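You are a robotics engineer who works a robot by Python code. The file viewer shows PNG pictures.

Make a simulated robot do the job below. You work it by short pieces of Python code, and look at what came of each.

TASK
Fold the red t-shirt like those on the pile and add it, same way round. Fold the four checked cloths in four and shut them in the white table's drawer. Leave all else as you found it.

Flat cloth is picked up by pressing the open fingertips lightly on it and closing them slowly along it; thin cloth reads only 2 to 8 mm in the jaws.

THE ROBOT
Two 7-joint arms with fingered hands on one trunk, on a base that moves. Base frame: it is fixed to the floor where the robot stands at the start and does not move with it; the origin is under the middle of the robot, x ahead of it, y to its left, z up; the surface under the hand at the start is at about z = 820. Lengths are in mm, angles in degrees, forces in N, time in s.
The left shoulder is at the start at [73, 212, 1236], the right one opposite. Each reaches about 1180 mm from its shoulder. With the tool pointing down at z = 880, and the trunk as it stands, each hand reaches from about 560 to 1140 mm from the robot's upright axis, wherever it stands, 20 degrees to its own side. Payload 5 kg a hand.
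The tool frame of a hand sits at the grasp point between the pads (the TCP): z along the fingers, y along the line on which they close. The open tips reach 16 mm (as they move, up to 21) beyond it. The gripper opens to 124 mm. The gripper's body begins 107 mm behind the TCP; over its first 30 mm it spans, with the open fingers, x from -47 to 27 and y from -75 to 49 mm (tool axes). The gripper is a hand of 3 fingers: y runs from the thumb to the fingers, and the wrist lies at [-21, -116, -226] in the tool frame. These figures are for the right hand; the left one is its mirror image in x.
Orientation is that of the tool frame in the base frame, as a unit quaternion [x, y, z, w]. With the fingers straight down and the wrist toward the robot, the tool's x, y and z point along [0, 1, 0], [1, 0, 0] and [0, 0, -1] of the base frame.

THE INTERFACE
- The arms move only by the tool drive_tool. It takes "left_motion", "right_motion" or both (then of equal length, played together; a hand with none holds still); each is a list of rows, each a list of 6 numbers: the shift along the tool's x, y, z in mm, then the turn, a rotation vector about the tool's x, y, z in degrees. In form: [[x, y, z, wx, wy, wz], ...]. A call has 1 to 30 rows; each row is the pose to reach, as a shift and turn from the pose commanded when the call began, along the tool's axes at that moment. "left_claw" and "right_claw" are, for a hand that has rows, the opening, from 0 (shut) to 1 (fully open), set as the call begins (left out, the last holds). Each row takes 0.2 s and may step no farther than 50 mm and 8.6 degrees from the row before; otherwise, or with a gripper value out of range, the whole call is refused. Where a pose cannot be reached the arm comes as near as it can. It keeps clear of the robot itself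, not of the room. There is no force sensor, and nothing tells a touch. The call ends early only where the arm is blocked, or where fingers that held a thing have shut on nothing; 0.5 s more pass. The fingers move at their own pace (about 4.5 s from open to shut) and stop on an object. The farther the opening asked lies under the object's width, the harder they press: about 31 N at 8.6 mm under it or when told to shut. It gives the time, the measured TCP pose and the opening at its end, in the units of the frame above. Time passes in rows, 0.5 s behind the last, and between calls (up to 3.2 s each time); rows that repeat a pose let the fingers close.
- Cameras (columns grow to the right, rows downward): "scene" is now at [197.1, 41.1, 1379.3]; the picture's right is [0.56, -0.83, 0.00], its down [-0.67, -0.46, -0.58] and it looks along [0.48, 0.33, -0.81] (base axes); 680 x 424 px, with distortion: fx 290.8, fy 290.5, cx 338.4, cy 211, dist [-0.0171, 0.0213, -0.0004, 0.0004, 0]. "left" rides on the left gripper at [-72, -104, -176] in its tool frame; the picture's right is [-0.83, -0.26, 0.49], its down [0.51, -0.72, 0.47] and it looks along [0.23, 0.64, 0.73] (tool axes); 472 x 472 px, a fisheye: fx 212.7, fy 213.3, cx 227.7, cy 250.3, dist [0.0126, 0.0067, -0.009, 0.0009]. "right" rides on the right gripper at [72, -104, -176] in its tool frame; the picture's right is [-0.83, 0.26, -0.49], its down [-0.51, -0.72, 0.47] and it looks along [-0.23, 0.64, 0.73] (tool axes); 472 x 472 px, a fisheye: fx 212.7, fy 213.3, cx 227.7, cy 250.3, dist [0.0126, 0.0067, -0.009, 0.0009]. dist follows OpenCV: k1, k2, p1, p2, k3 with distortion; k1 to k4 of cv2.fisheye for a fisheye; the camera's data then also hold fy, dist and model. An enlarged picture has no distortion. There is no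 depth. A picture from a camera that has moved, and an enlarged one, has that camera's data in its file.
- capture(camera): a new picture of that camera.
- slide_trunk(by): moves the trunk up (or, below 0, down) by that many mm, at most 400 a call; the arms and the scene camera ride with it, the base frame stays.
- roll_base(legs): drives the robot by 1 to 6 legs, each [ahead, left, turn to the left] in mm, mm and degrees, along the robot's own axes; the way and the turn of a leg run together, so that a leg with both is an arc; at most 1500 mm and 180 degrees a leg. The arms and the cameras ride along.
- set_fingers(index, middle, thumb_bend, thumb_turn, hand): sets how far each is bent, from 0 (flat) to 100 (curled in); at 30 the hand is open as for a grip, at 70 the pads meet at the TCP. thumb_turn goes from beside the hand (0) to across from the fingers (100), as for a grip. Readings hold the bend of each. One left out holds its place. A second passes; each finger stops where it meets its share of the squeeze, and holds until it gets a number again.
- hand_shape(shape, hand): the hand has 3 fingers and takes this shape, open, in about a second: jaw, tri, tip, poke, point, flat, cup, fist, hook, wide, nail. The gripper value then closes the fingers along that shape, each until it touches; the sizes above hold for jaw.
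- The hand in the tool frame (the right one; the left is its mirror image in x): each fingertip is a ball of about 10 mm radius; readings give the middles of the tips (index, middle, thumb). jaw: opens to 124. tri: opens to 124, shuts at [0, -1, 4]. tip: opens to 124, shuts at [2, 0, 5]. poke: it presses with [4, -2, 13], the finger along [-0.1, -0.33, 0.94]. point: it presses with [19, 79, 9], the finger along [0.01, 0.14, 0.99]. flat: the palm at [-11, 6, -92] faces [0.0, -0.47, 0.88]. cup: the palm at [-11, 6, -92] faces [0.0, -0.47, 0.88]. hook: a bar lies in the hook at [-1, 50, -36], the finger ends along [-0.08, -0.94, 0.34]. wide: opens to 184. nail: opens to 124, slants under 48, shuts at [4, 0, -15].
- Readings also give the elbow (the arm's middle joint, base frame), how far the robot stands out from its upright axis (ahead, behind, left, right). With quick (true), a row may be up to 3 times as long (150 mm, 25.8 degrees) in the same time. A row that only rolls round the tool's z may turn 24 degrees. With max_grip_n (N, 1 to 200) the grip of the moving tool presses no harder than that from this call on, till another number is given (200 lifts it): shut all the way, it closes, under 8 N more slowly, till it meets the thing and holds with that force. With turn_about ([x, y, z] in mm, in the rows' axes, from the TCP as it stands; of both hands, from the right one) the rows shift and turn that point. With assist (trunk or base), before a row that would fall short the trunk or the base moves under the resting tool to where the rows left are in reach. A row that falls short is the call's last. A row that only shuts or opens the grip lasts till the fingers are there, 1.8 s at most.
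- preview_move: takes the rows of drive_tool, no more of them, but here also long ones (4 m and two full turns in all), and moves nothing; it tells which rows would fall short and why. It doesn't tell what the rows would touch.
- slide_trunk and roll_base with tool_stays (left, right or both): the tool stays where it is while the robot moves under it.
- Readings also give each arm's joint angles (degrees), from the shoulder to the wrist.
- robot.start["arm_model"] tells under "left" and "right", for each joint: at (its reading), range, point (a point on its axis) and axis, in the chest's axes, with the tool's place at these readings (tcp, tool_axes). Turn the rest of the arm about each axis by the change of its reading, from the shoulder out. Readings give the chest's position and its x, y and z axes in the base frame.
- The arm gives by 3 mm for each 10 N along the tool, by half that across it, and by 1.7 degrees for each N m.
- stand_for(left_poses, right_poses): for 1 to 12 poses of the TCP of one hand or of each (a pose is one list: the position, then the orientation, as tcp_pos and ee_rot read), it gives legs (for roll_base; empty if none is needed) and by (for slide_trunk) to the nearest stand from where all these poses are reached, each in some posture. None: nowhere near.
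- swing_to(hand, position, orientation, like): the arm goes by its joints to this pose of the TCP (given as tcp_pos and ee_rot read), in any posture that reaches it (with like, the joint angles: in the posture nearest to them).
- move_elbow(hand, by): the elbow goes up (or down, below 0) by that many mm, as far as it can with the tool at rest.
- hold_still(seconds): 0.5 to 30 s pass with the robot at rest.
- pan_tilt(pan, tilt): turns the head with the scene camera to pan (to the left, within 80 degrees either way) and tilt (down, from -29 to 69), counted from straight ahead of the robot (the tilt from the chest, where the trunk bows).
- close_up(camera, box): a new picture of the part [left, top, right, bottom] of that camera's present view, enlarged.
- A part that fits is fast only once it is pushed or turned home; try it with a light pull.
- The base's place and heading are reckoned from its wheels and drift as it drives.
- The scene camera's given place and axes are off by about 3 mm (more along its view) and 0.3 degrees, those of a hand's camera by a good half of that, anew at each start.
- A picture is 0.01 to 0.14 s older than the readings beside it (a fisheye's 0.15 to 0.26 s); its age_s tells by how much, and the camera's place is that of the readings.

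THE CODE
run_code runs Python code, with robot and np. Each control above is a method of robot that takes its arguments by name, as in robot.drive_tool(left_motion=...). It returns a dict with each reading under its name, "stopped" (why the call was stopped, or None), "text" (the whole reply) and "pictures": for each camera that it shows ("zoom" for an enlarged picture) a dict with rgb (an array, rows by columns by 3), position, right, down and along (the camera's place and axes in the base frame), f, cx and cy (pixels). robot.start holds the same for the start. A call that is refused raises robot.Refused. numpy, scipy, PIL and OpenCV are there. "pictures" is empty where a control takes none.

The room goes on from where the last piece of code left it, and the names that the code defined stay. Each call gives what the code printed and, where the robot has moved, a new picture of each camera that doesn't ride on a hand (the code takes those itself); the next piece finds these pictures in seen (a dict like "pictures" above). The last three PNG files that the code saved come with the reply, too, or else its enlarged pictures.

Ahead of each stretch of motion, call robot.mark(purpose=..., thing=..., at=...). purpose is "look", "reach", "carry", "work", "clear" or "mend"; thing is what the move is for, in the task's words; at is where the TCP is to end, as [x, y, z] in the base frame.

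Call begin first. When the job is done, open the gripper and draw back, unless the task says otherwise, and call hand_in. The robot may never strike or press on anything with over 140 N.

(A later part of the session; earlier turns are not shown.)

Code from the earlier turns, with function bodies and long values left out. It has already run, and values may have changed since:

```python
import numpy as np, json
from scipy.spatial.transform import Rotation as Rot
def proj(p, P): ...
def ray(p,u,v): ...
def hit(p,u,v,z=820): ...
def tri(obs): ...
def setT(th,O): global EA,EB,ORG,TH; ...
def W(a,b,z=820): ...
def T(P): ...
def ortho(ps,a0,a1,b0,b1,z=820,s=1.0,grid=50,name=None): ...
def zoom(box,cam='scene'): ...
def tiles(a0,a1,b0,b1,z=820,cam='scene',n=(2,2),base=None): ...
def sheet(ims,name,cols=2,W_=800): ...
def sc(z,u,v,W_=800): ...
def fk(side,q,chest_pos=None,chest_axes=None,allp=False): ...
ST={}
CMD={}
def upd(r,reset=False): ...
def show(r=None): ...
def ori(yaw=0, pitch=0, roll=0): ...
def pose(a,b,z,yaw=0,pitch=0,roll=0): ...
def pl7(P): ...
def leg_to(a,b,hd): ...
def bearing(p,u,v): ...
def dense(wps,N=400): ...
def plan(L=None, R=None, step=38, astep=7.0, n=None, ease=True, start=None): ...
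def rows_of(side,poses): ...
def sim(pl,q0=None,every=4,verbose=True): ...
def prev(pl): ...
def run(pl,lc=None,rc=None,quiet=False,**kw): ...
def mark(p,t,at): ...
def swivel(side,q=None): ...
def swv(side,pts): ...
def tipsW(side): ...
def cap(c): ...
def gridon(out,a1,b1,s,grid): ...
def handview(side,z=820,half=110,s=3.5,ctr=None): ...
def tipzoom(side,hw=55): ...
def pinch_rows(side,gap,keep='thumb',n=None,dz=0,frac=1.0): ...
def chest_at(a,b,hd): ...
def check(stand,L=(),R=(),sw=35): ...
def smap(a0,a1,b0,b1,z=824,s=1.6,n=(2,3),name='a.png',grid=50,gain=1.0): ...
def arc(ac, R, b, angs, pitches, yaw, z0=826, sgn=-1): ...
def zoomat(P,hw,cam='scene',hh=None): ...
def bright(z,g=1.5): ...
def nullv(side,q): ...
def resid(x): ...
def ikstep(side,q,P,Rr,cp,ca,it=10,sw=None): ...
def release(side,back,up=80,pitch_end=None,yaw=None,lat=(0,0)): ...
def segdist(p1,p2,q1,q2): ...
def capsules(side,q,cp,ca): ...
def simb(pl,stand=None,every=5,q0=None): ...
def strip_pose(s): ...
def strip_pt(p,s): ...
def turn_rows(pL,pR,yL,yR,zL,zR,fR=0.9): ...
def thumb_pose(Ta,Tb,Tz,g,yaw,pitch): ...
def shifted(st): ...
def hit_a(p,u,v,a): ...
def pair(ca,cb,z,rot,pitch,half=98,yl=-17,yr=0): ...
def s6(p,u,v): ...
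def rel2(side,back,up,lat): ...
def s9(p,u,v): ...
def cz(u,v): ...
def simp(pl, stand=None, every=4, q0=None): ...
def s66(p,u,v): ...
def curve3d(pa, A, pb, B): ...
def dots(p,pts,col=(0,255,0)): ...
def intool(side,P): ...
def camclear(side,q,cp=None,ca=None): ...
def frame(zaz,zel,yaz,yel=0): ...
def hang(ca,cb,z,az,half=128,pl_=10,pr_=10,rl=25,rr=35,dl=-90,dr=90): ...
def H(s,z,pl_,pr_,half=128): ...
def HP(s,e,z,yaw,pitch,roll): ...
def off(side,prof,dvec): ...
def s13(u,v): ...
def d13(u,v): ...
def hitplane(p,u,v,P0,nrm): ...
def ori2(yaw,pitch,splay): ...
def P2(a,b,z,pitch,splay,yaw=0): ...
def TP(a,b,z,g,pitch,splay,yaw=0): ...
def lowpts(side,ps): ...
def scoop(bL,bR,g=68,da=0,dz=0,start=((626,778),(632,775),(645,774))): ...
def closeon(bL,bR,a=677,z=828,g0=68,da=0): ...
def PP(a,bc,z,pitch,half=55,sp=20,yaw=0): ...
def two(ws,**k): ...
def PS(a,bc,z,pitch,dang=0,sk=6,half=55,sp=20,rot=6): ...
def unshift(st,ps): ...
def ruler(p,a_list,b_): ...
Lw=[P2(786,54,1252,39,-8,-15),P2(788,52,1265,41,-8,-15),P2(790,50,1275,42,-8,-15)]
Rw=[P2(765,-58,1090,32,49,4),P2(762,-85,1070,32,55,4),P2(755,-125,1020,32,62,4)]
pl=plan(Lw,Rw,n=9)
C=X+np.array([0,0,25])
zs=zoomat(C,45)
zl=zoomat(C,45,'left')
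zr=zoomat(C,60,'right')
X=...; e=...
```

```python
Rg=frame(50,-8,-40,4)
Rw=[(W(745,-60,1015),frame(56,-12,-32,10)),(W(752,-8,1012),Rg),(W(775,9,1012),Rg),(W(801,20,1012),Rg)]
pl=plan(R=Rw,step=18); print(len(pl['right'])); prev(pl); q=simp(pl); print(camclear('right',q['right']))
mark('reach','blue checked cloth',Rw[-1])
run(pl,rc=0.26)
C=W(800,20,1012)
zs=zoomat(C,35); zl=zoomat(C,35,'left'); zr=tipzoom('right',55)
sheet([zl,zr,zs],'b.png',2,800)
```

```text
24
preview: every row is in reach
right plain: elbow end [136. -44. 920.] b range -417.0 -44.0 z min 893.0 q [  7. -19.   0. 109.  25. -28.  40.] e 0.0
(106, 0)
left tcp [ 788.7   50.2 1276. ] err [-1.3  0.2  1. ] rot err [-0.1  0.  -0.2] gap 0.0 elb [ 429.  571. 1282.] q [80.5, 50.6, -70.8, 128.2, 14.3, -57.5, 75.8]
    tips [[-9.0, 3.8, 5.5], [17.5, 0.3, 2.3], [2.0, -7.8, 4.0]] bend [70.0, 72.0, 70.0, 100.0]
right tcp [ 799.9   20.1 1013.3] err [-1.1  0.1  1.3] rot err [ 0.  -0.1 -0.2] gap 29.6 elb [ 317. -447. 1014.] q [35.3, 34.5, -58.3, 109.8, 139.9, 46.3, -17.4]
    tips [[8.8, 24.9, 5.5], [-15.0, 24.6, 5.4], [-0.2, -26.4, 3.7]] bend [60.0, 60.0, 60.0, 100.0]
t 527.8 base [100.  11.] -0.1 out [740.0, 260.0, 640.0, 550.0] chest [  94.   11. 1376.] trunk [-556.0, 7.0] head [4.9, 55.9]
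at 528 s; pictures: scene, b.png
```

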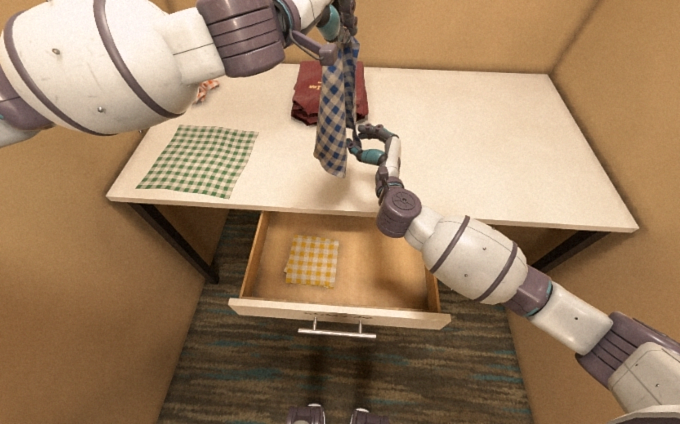

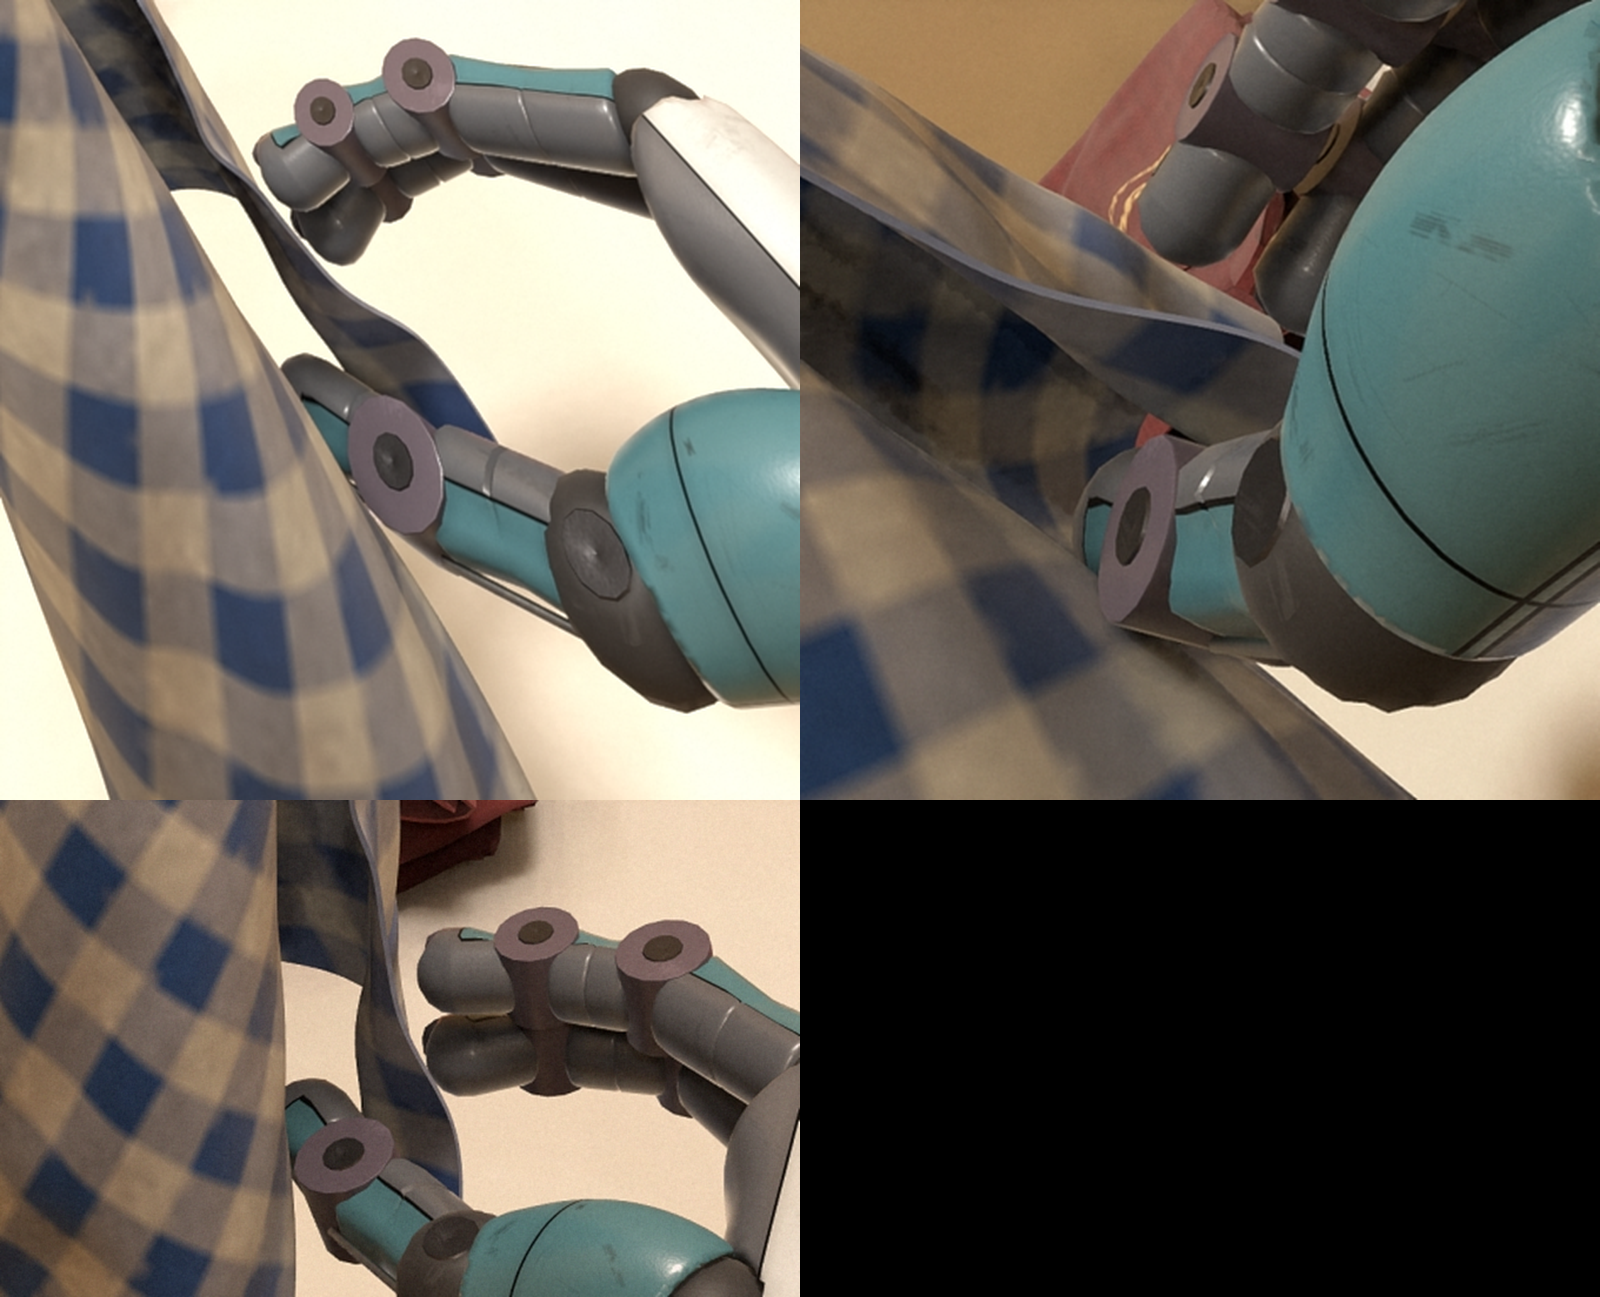

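```python
cl={'right':[(W(802,20.5,1012+0.3*i),Rg) for i in range(7)]}
Lw=[P2(790,62,1262,41,-10,-15),P2(790,88,1222,38,-16,-17),P2(790,106,1160,34,-22,-20)]
Rw=[(W(800,-30,1030),frame(58,-18,-22,12)),P2(794,-112,1085,32,46,2),P2(790,-146,1168,34,22)]
st={'left':CMD['left'],'right':cl['right'][-1]}
pl=plan(Lw,Rw,start=st,step=24); print([round(np.linalg.norm(a[0]-b[0])) for a,b in zip(pl['left'],pl['right'])])
run(cl,rc=0,quiet=True)
prev(pl); q=simp(pl); print([camclear(s,q[s]) for s in q])
mark('work','blue checked cloth',Rw[-1])
run(pl)
zs=zoomat(W(790,-20,1020),130); zl=zoomat(W(790,-20,1000),120,'left'); zr=zoomat(W(790,-20,1000),120,'right')
sheet([zl,zr,zs],'b.png',2,800)
```

```text
[261, 260, 257, 255, 252, 248, 246, 244, 244, 243, 243, 241, 240, 241, 243, 246, 249, 252]
preview: right hand would fall short: row 18 (row 18: joint 3, 5 at its end (1 is at the shoulder); short by 8.0 mm and 2.0 degrees; another posture of the arm reaches the last pose; with assist the robot looks for a place from which the rows are in reach)
left plain: elbow end [ 357.  624. 1277.] b range 572.0 624.0 z min 1277.0 q [ 75.  61. -77. 119.  28. -24.  71.] e 0.0
right plain: elbow end [ 391. -565. 1517.] b range -619.0 -456.0 z min 1022.0 q [ 132.   52. -146.  126.  164.   45.  -39.] e 27.7
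[(106, 0), (106, 0)]
left tcp [ 789.   105.5 1161.2] err [-1.  -0.5  1.2] rot err [-0.   0.1  0.3] gap 0.0 elb [ 357.  625. 1279.] q [75.6, 61.1, -77.0, 119.0, 27.6, -23.6, 70.9]
    tips [[-9.0, 3.2, 5.1], [17.7, 1.4, 3.7], [3.5, -7.0, 4.3]] bend [70.0, 72.0, 70.0, 100.0]
right tcp [ 789.3 -145.3 1161. ] err [-0.7  0.7 -7. ] rot err [-0.3  2.5 -0.3] gap 0.0 elb [ 392. -566. 1513.] q [130.8, 52.0, -146.7, 125.5, 163.7, 44.0, -33.9]
    tips [[9.7, 7.1, 6.1], [-15.7, 0.2, 4.9], [0.0, -5.9, 4.0]] bend [69.0, 72.0, 70.0, 100.0]
t 535.1 base [100.  11.] -0.1 out [730.0, 260.0, 700.0, 670.0] chest [  94.   10. 1376.] trunk [-556.0, 7.0] head [4.9, 55.9]
at 535 s; pictures: scene, b.png
```

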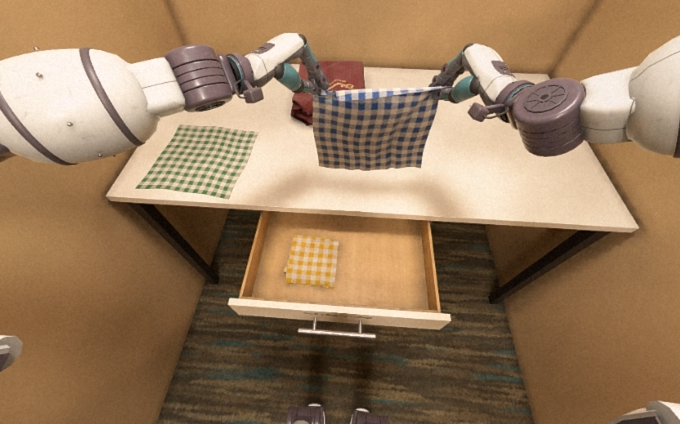

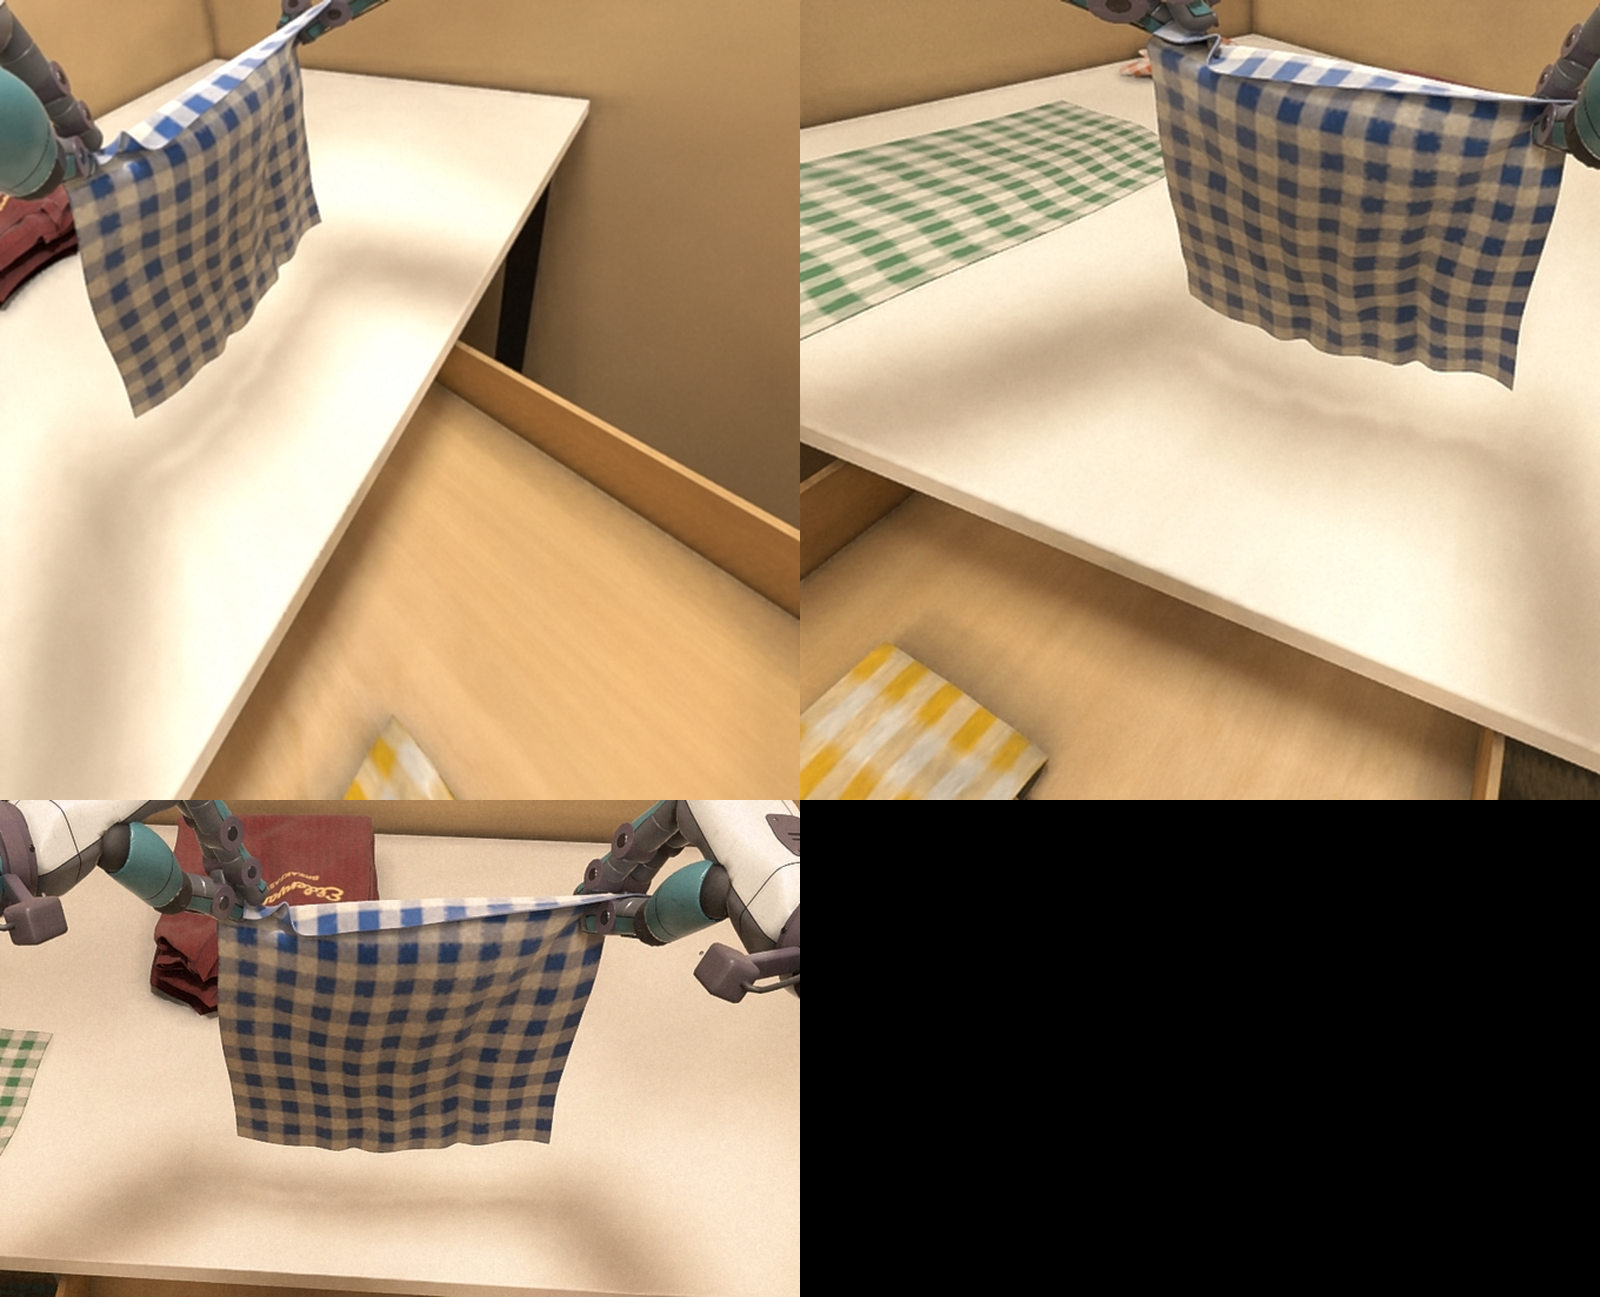

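```python
am=robot.start['arm_model']['right']; print(am['axis'][-1],am['tool_axes'])
for nm,o in {'BL':[sc(zl,136,417),sc(zr,390,292),sc(zs,237,336)],'BR':[sc(zl,321,222),sc(zr,712,391),sc(zs,550,343)]}.items():
    X,e=tri(o); print(nm,T(X).round(),np.round(e,1))
```

```text
[0.9039, 0.0052, -0.4277] [[-0.005, 1.0, 0.0016], [0.8856, 0.0037, 0.4645], [0.4645, 0.0037, -0.8856]]
BL [792. 124. 904.] [4.  1.8 2.2]
BR [ 806. -171.  905.] [1.4 0.8 1. ]
at 535 s; pictures: none, as the robot has not moved
```

```python
upd(ST,False)
cp,ca=ST['chest position'],ST['chest axes']
q=np.array(ST['right_joint angles'],float)
tcp0,Rt0=fk('right',q,cp,ca); Pm=np.array(ST['right_tcp_pos']); Rm=Rot.from_quat(ST['right_ee_rot'])
dP=Pm-tcp0; dR=Rot.from_matrix(Rt0).inv()*Rm; print(dP.round(1),np.degrees(dR.magnitude()))
def azel(v): v=T(v); return np.round([np.degrees(np.arctan2(v[1],v[0])),np.degrees(np.arcsin(v[2]/np.linalg.norm(v)))])
N=12; rowsR=[]; P1=W(738,-146,1120)
for i in range(N):
    for k in range(10):
        tcp,Rt,pts,axs=fk('right',q,cp,ca,True)
        J=np.vstack([np.cross(axs,tcp-pts).T/300,axs.T]); nv=np.linalg.svd(J)[2][-1]
        tgt=Pm+(P1-Pm)*(i+(k+1)/10)/N-dP
        A=np.vstack([J[:3],np.eye(7)[5],np.eye(7)[4],np.eye(7)[6],nv*0.3, 0.02*np.eye(7)])
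        b=np.concatenate([(tgt-tcp)/300,[np.radians(-62/N/10)],[np.radians(-8/N/10)],[0],[0],np.zeros(7)])
        q=q+np.degrees(np.linalg.lstsq(A,b,rcond=None)[0])
    tcp,Rt,pts,axs=fk('right',q,cp,ca,True)
    rowsR.append((tcp+dP,Rot.from_matrix(Rt)*dR))
    print(i,T(tcp+dP).round(),q.round(),'elb',T(pts[3]).round(),'z',azel(Rt[:,2]),'y',azel(Rt[:,1]))
simp({'right':rowsR})
```

```text
[ 0.8 -0.1  0.9] 0.09358931419666948
0 [ 785. -145. 1158.] [ 132.   53. -147.  125.  163.   39.  -34.] elb [ 386. -570. 1515.] z [ 43. -51.] y [ 3. 32.]
1 [ 781. -145. 1154.] [ 133.   53. -148.  124.  162.   34.  -34.] elb [ 381. -574. 1517.] z [ 47. -52.] y [ 7. 30.]
2 [ 777. -146. 1151.] [ 133.   54. -148.  123.  162.   29.  -34.] elb [ 377. -576. 1518.] z [ 52. -54.] y [10. 29.]
3 [ 772. -146. 1147.] [ 134.   54. -149.  122.  161.   23.  -34.] elb [ 374. -577. 1520.] z [ 56. -56.] y [13. 27.]
4 [ 768. -146. 1144.] [ 134.   54. -149.  120.  160.   18.  -34.] elb [ 373. -578. 1521.] z [ 61. -57.] y [16. 24.]
5 [ 764. -146. 1141.] [ 135.   54. -149.  119.  160.   13.  -34.] elb [ 372. -578. 1522.] z [ 67. -59.] y [20. 22.]
6 [ 759. -146. 1137.] [ 134.   54. -148.  117.  159.    8.  -34.] elb [ 372. -578. 1521.] z [ 73. -60.] y [23. 20.]
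7 [ 755. -146. 1134.] [ 133.   55. -146.  116.  158.    3.  -34.] elb [ 372. -580. 1515.] z [ 79. -61.] y [25. 18.]
8 [ 751. -146. 1130.] [ 133.   54. -146.  114.  158.   -2.  -34.] elb [ 376. -577. 1516.] z [ 86. -62.] y [29. 16.]
9 [ 747. -146. 1127.] [ 135.   51. -148.  112.  157.   -8.  -34.] elb [ 387. -561. 1535.] z [ 94. -66.] y [34. 12.]
10 [ 742. -146. 1123.] [ 136.   48. -149.  110.  156.  -13.  -34.] elb [ 399. -543. 1552.] z [106. -70.] y [38.  8.]
11 [ 738. -146. 1120.] [ 137.   44. -150.  108.  156.  -18.  -34.] elb [ 412. -523. 1568.] z [121. -73.] y [43.  4.]
right plain: elbow end [ 410. -528. 1563.] b range -582.0 -528.0 z min 1513.0 q [ 136.   45. -147.  108.  152.  -19.  -31.] e 21.8
at 535 s; pictures: none, as the robot has not moved
```

```python
q=np.array(ST['right_joint angles'],float); N=11; rowsR=[]
for i in range(N):
    for k in range(10):
        tcp,Rt,pts,axs=fk('right',q,cp,ca,True)
        J=np.vstack([np.cross(axs,tcp-pts).T/300,axs.T])
        tgt=Pm+(P1-Pm)*(i+(k+1)/10)/N-dP
        A=np.vstack([J[:3],np.eye(7)[5],np.eye(7)[4],np.eye(7)[6],np.eye(7)[2], 0.02*np.eye(7)])
        b=np.concatenate([(tgt-tcp)/300,[np.radians(-64/N/10)],[np.radians(-10/N/10)],[0],[np.radians(6/N/10)],np.zeros(7)])
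        q=q+np.degrees(np.linalg.lstsq(A,b,rcond=None)[0])
    tcp,Rt,pts,axs=fk('right',q,cp,ca,True)
    rowsR.append((tcp+dP,Rot.from_matrix(Rt)*dR))
    if i%2==0: print(i,T(tcp+dP).round(),q.round(),'elb',T(pts[3]).round(),'z',azel(Rt[:,2]),'y',azel(Rt[:,1]))
CMD['right']=(Pm,Rm) if False else CMD['right']
for m in (4,7,9,11): simp({'right':rowsR[:m]})
pL=plan(L=[P2(738,108,1118,34,-20,-16)],n=N,ease=False)
pl={'left':pL['left'],'right':rowsR}
prev(pl)
# whole drape behind it, to see whether the controller finds the usual posture
st={k:v[-1] for k,v in pl.items()}
Lw=[P2(722,108,1085,33,-20,-16),P2(765,108,1064,30,-20,-16),P2(815,108,1026,26,-20,-16),P2(889,108,958,18,-20,-16),P2(800,108,905,16,-20,-16),P2(765,108,852,16,-20,-16)]
Rw=[P2(722,-146,1087,10,18,40),P2(765,-146,1066,8,16,32),P2(815,-146,1028,8,16,24),P2(889,-146,960,10,18,14),P2(800,-146,905,14,20,6),P2(765,-146,852,16,20,0)]
p2=plan(Lw,Rw,start=st,step=30)
full={k:pl[k]+p2[k] for k in pl}; print(len(full['left'])); prev(full); simp(full)
```

```text
0 [ 785. -145. 1157.] [ 131.   54. -146.  125.  163.   38.  -34.] elb [ 383. -575. 1507.] z [ 44. -50.] y [ 3. 32.]
2 [ 775. -146. 1150.] [ 131.   56. -145.  122.  161.   27.  -34.] elb [ 370. -588. 1498.] z [ 55. -52.] y [ 9. 28.]
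4 [ 766. -146. 1142.] [ 130.   58. -144.  119.  159.   15.  -34.] elb [ 363. -594. 1493.] z [ 66. -55.] y [16. 24.]
6 [ 757. -146. 1135.] [ 130.   57. -143.  116.  157.    3.  -34.] elb [ 365. -592. 1493.] z [ 78. -58.] y [24. 20.]
8 [ 747. -146. 1127.] [ 130.   56. -142.  112.  156.   -8.  -34.] elb [ 376. -584. 1498.] z [ 92. -62.] y [32. 15.]
10 [ 738. -146. 1120.] [ 129.   53. -141.  108.  154.  -20.  -34.] elb [ 394. -568. 1506.] z [112. -65.] y [41.  9.]
right plain: elbow end [ 367. -588. 1502.] b range -588.0 -574.0 z min 1502.0 q [ 132.   56. -146.  121.  158.   21.  -31.] e 0.0
right plain: elbow end [ 365. -592. 1494.] b range -592.0 -574.0 z min 1494.0 q [ 130.   57. -143.  116.  154.    3.  -30.] e 0.0
right plain: elbow end [ 375. -586. 1495.] b range -592.0 -574.0 z min 1494.0 q [ 129.   56. -141.  112.  153.   -9.  -31.] e 0.0
right plain: elbow end [ 393. -569. 1503.] b range -592.0 -569.0 z min 1494.0 q [ 129.   53. -140.  108.  153.  -20.  -33.] e 0.0
preview: every row is in reach
37
preview: every row is in reach
left plain: elbow end [ 365.  571. 1162.] b range 544.0 633.0 z min 1162.0 q [ 58.  51. -82. 103.  17. -24.  74.] e 0.0
right plain: elbow end [ 495. -493. 1368.] b range -592.0 -458.0 z min 1368.0 q [ 102.   40. -146.  108.  160.   43.  -25.] e 0.0
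at 536 s; pictures: scene
```

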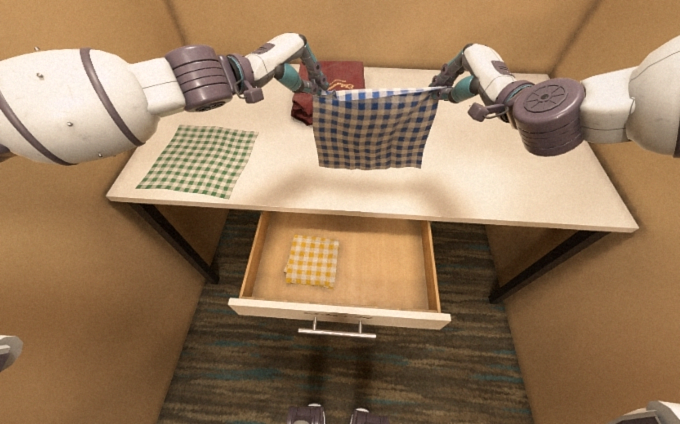

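```python
mark('work','blue checked cloth',rowsR[-1])
run(pl)
if ST['right_joint angles'][5]<-8:
    mark('mend','right arm posture for the blue checked cloth',rowsR[-1])
    r=upd(robot.move_elbow(hand='right',by=-420)); show(r)
```

```text
left tcp [ 736.8  107.2 1118.1] err [-1.2 -0.8  0.1] rot err [-0.1 -0.3  0.3] gap 0.0 elb [ 322.  633. 1237.] q [62.8, 62.6, -70.0, 127.2, 11.2, -32.6, 80.4]
    tips [[-9.0, 3.2, 5.1], [17.7, 1.4, 3.7], [3.5, -7.0, 4.3]] bend [70.0, 72.0, 70.0, 100.0]
right tcp [ 737.2 -143.9 1111. ] err [-0.8  2.1 -9. ] rot err [-0.8  1.  -1.3] gap 0.0 elb [ 379. -597. 1430.] q [114.7, 59.3, -121.8, 107.1, 132.7, -25.9, -19.3]
    tips [[9.7, 7.1, 6.1], [-16.6, 2.6, 5.0], [-0.4, -5.1, 3.3]] bend [69.0, 71.0, 70.0, 100.0]
t 538.4 base [100.  11.] -0.1 out [710.0, 260.0, 710.0, 700.0] chest [  94.   11. 1376.] trunk [-556.0, 7.0] head [4.9, 55.9]
Traceback (most recent call last):
  File "code220", line 6, in <module>
    r=upd(robot.move_elbow(hand='right',by=-420)); show(r)
          ~~~~~~~~~~~~~~~~^^^^^^^^^^^^^^^^^^^^^^
Refused: -420 is not a number from -400 to 400
at 538 s; pictures: scene
```

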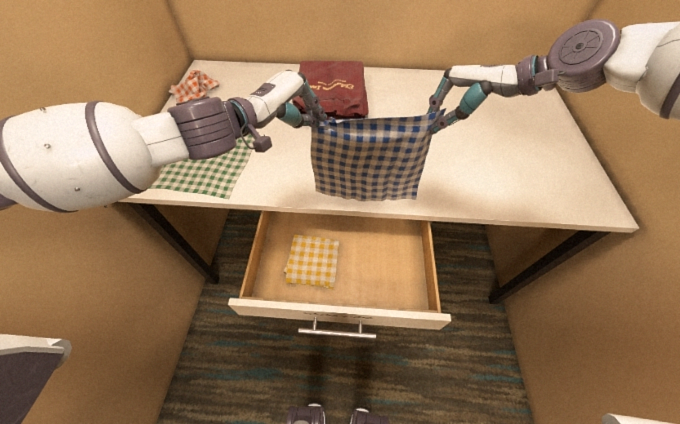

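```python
r=upd(robot.move_elbow(hand='right',by=-380))
CMD['right']=(np.array(ST['right_tcp_pos'])+W(1,0,-0.7),Rot.from_quat(ST['right_ee_rot']))
show(r)
zs=zoomat(W(740,-20,980),120); zl=zoomat(W(740,-20,960),120,'left'); zr=zoomat(W(740,-20,960),120,'right')
sheet([zl,zr,zs],'b.png',2,800)
```

```text
left tcp [ 737.3  108.1 1119.1] err [-0.7  0.1  1.1] rot err [-0.3 -0.1 -0. ] gap 0.0 elb [ 322.  632. 1237.] q [62.6, 62.6, -69.8, 127.3, 10.8, -33.0, 80.8]
    tips [[-9.0, 3.2, 5.1], [17.7, 1.4, 3.7], [3.5, -7.0, 4.3]] bend [70.0, 72.0, 70.0, 100.0]
right tcp [ 738.2 -143.7 1113.2] err [-1.   0.   0.7] rot err [0. 0. 0.] gap 0.0 elb [ 351. -464. 1049.] q [39.7, 34.3, -13.4, 106.8, 77.9, -82.1, -1.8]
    tips [[9.7, 7.1, 6.1], [-16.6, 2.6, 5.0], [-0.4, -5.1, 3.3]] bend [69.0, 71.0, 70.0, 100.0]
t 543.9 base [100.  11.] -0.1 out [710.0, 260.0, 710.0, 570.0] chest [  93.   11. 1376.] trunk [-556.0, 7.0] head [4.9, 55.9]
at 544 s; pictures: scene, b.png
```

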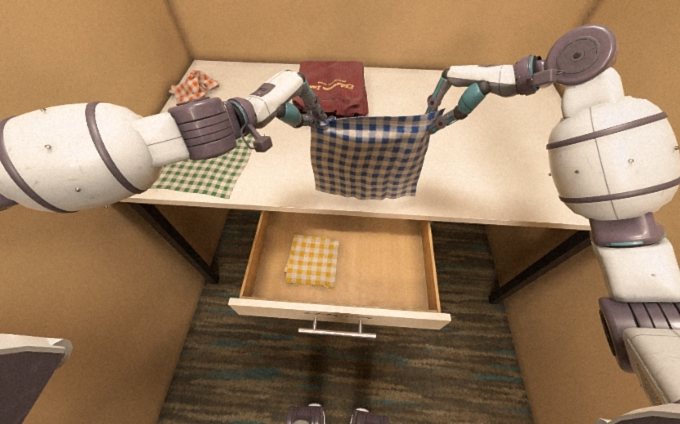

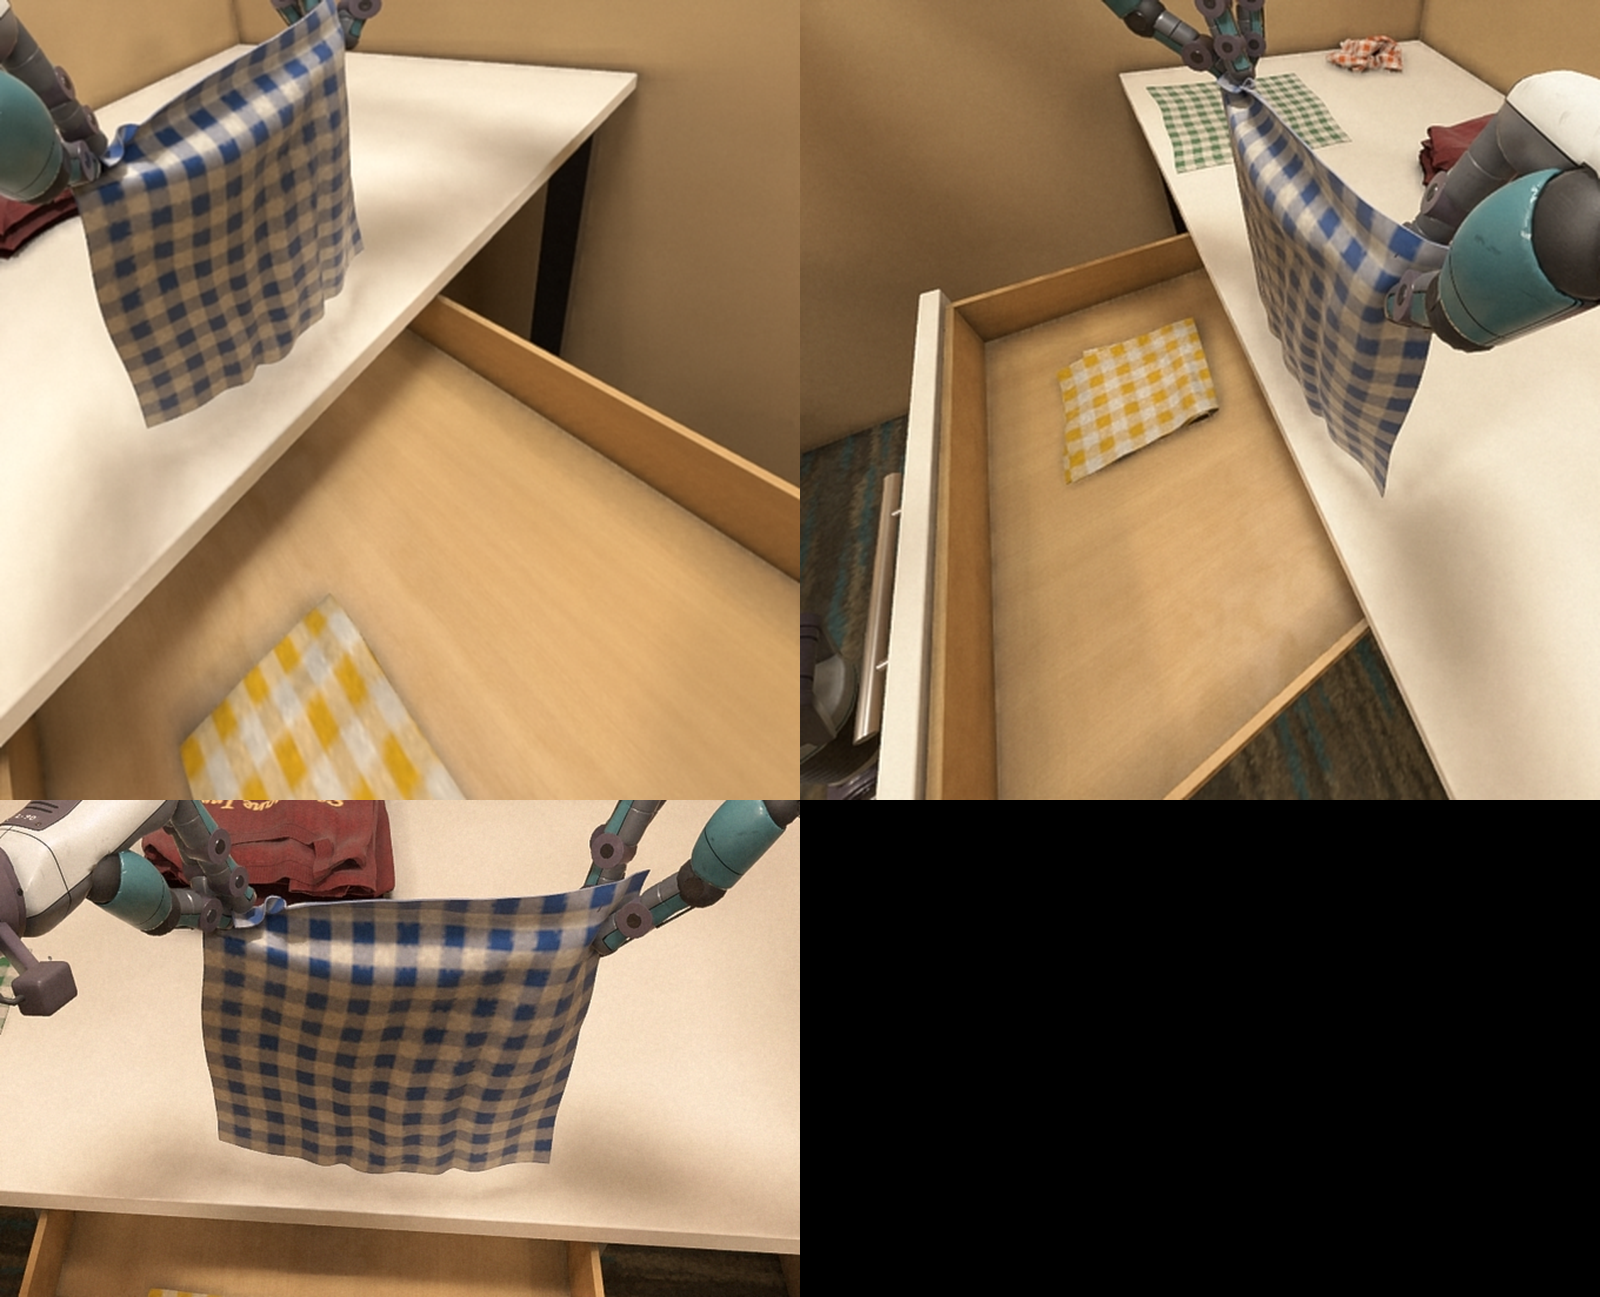

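```python
Lw=[P2(730,108,1086,33,-20,-16),P2(768,108,1063,30,-20,-16),P2(816,108,1026,26,-20,-16),P2(889,108,958,20,-20,-16)]
Rw=[P2(730,-145,1087,14,20,30),P2(768,-146,1064,17,20,20),P2(816,-147,1027,19,20,12),P2(889,-147,959,19,20,6)]
pl=plan(Lw,Rw,step=22); print(len(pl['left'])); r=prev(pl); simp(pl)
if 'every row' in r['text']:
    mark('work','blue checked cloth',Rw[-1]); run(pl)
    ps=tiles(680,1000,-230,190,z=822,n=(1,1)); im=gridon(ortho(ps,680,1000,-230,190,z=822,s=1.9,grid=0),1000,190,1.9,20)
    i1,_=handview('left',z=822,half=130,s=3,ctr=(800,40)); i2,_=handview('right',z=822,half=130,s=3,ctr=(800,-80))
    sheet([i1,i2,im],'b.png',2,800)
```

```text
20
preview: every row is in reach
left plain: elbow end [ 438.  547. 1233.] b range 547.0 632.0 z min 1223.0 q [ 75.  47. -89.  93.  34. -20.  66.] e 0.0
right plain: elbow end [ 318. -370.  974.] b range -470.0 -370.0 z min 974.0 q [ 31.  22. -14.  97.  35. -54.  14.] e 0.0
left tcp [888.4 108.1 958.8] err [-0.6  0.1  0.8] rot err [-0.1 -0.2 -0. ] gap 0.0 elb [ 437.  547. 1233.] q [75.0, 46.8, -88.7, 93.4, 34.4, -19.9, 65.6]
    tips [[-9.0, 3.2, 5.1], [17.7, 1.4, 3.7], [2.6, -7.2, 3.1]] bend [70.0, 72.0, 70.0, 100.0]
right tcp [ 887.1 -147.1  958.4] err [-1.9 -0.1 -0.6] rot err [ 0.5 -0.2 -0.4] gap 0.0 elb [ 319. -373.  975.] q [31.2, 22.2, -14.6, 96.8, 35.7, -54.4, 13.6]
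    tips [[9.7, 7.1, 6.1], [-17.4, -2.1, 3.0], [-0.4, -5.1, 3.3]] bend [69.0, 72.0, 70.0, 100.0]
t 548.8 base [100.  11.] -0.1 out [830.0, 260.0, 620.0, 470.0] chest [  94.   10. 1376.] trunk [-556.0, 7.0] head [4.9, 55.9]
at 549 s; pictures: scene, b.png
```

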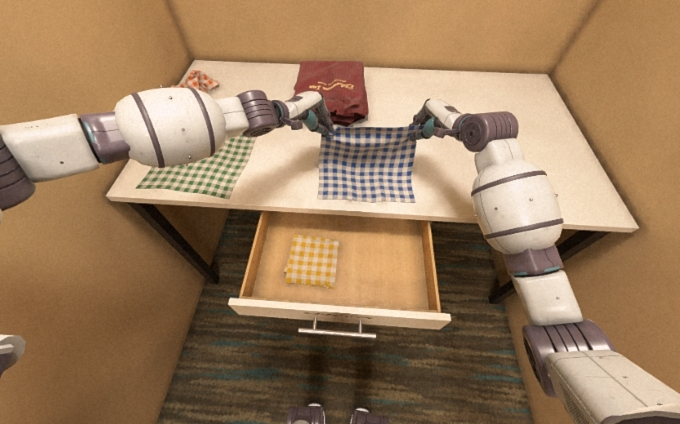

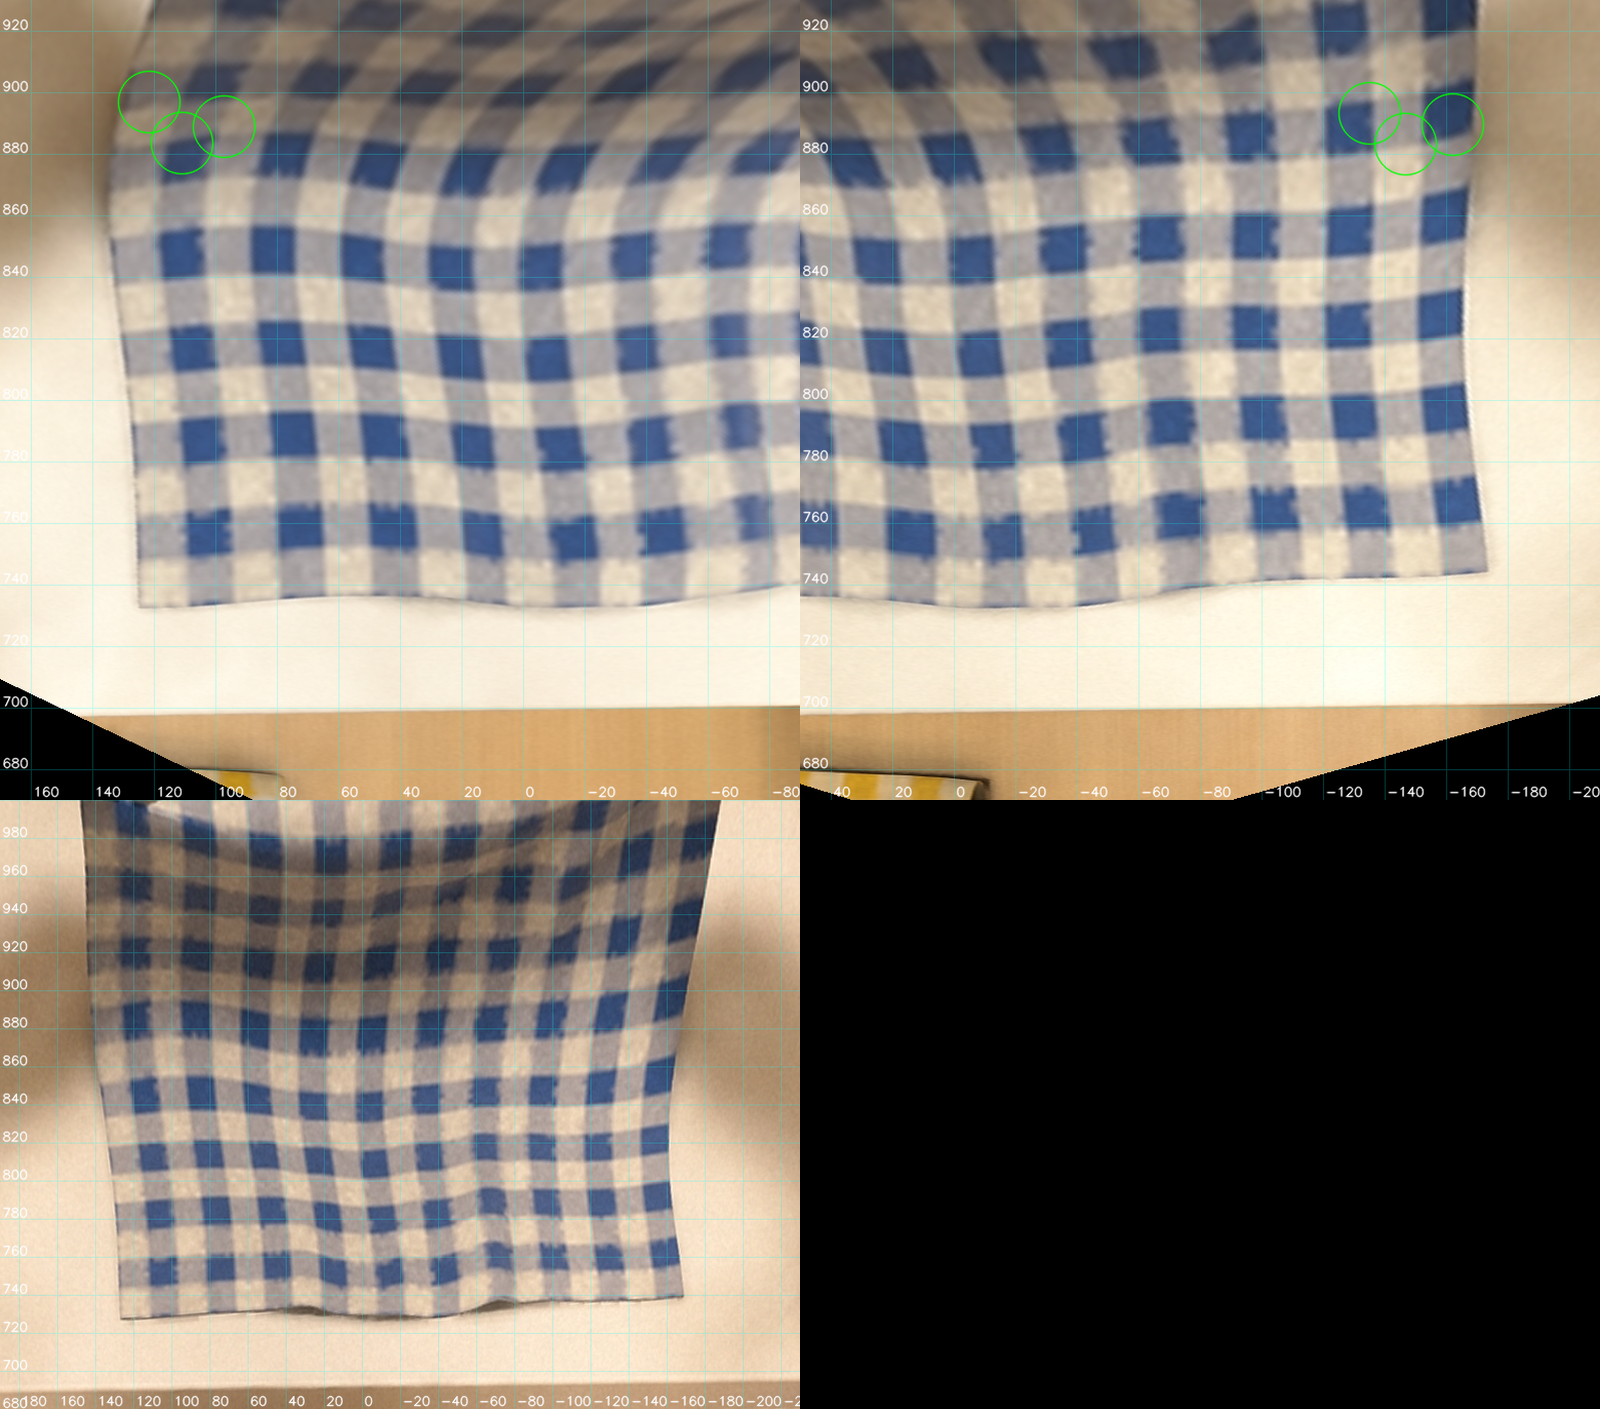

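```python
Lw=[P2(852,108,946,19,-20,-16),P2(806,108,909,18,-20,-16),P2(778,108,872,17,-20,-16),P2(766,108,852,17,-20,-16)]
Rw=[P2(853,-147,947,18,20,6),P2(808,-147,910,17,20,6),P2(780,-147,873,17,20,6),P2(769,-147,852,17,20,6)]
pl=plan(Lw,Rw,step=20); print(len(pl['left'])); r=prev(pl)
if 'every row' in r['text']:
    run(pl)
    ps=tiles(680,1000,-230,190,z=822,n=(1,1)); im=gridon(ortho(ps,680,1000,-230,190,z=822,s=1.9,grid=0),1000,190,1.9,20)
    zl=zoomat(W(770,40,830),110,'left'); zr=zoomat(W(770,-80,830),110,'right')
    sheet([zl,zr,im],'b.png',2,800)
```

```text
14
preview: every row is in reach
left tcp [765.1 108.  852.7] err [-0.9 -0.   0.7] rot err [-0.3 -0.2  0. ] gap 0.0 elb [ 361.  572. 1157.] q [56.5, 50.9, -80.7, 103.1, 14.1, -23.8, 75.8]
    tips [[-9.0, 3.2, 5.1], [17.7, 1.4, 3.7], [2.6, -7.2, 3.1]] bend [70.0, 72.0, 70.0, 100.0]
right tcp [ 766.1 -148.8  851.2] err [-2.9 -1.8 -0.8] rot err [ 0.1 -0.4 -0.5] gap 0.0 elb [ 189. -386.  937.] q [13.7, 23.8, -12.9, 105.7, 32.6, -47.4, 13.6]
    tips [[9.7, 7.1, 6.1], [-17.4, -2.1, 3.0], [-0.4, -5.1, 3.3]] bend [69.0, 72.0, 70.0, 100.0]
t 552.1 base [100.  11.] -0.1 out [710.0, 260.0, 650.0, 480.0] chest [  93.   11. 1376.] trunk [-556.0, 7.0] head [4.9, 55.9]
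at 552 s; pictures: scene, b.png
```

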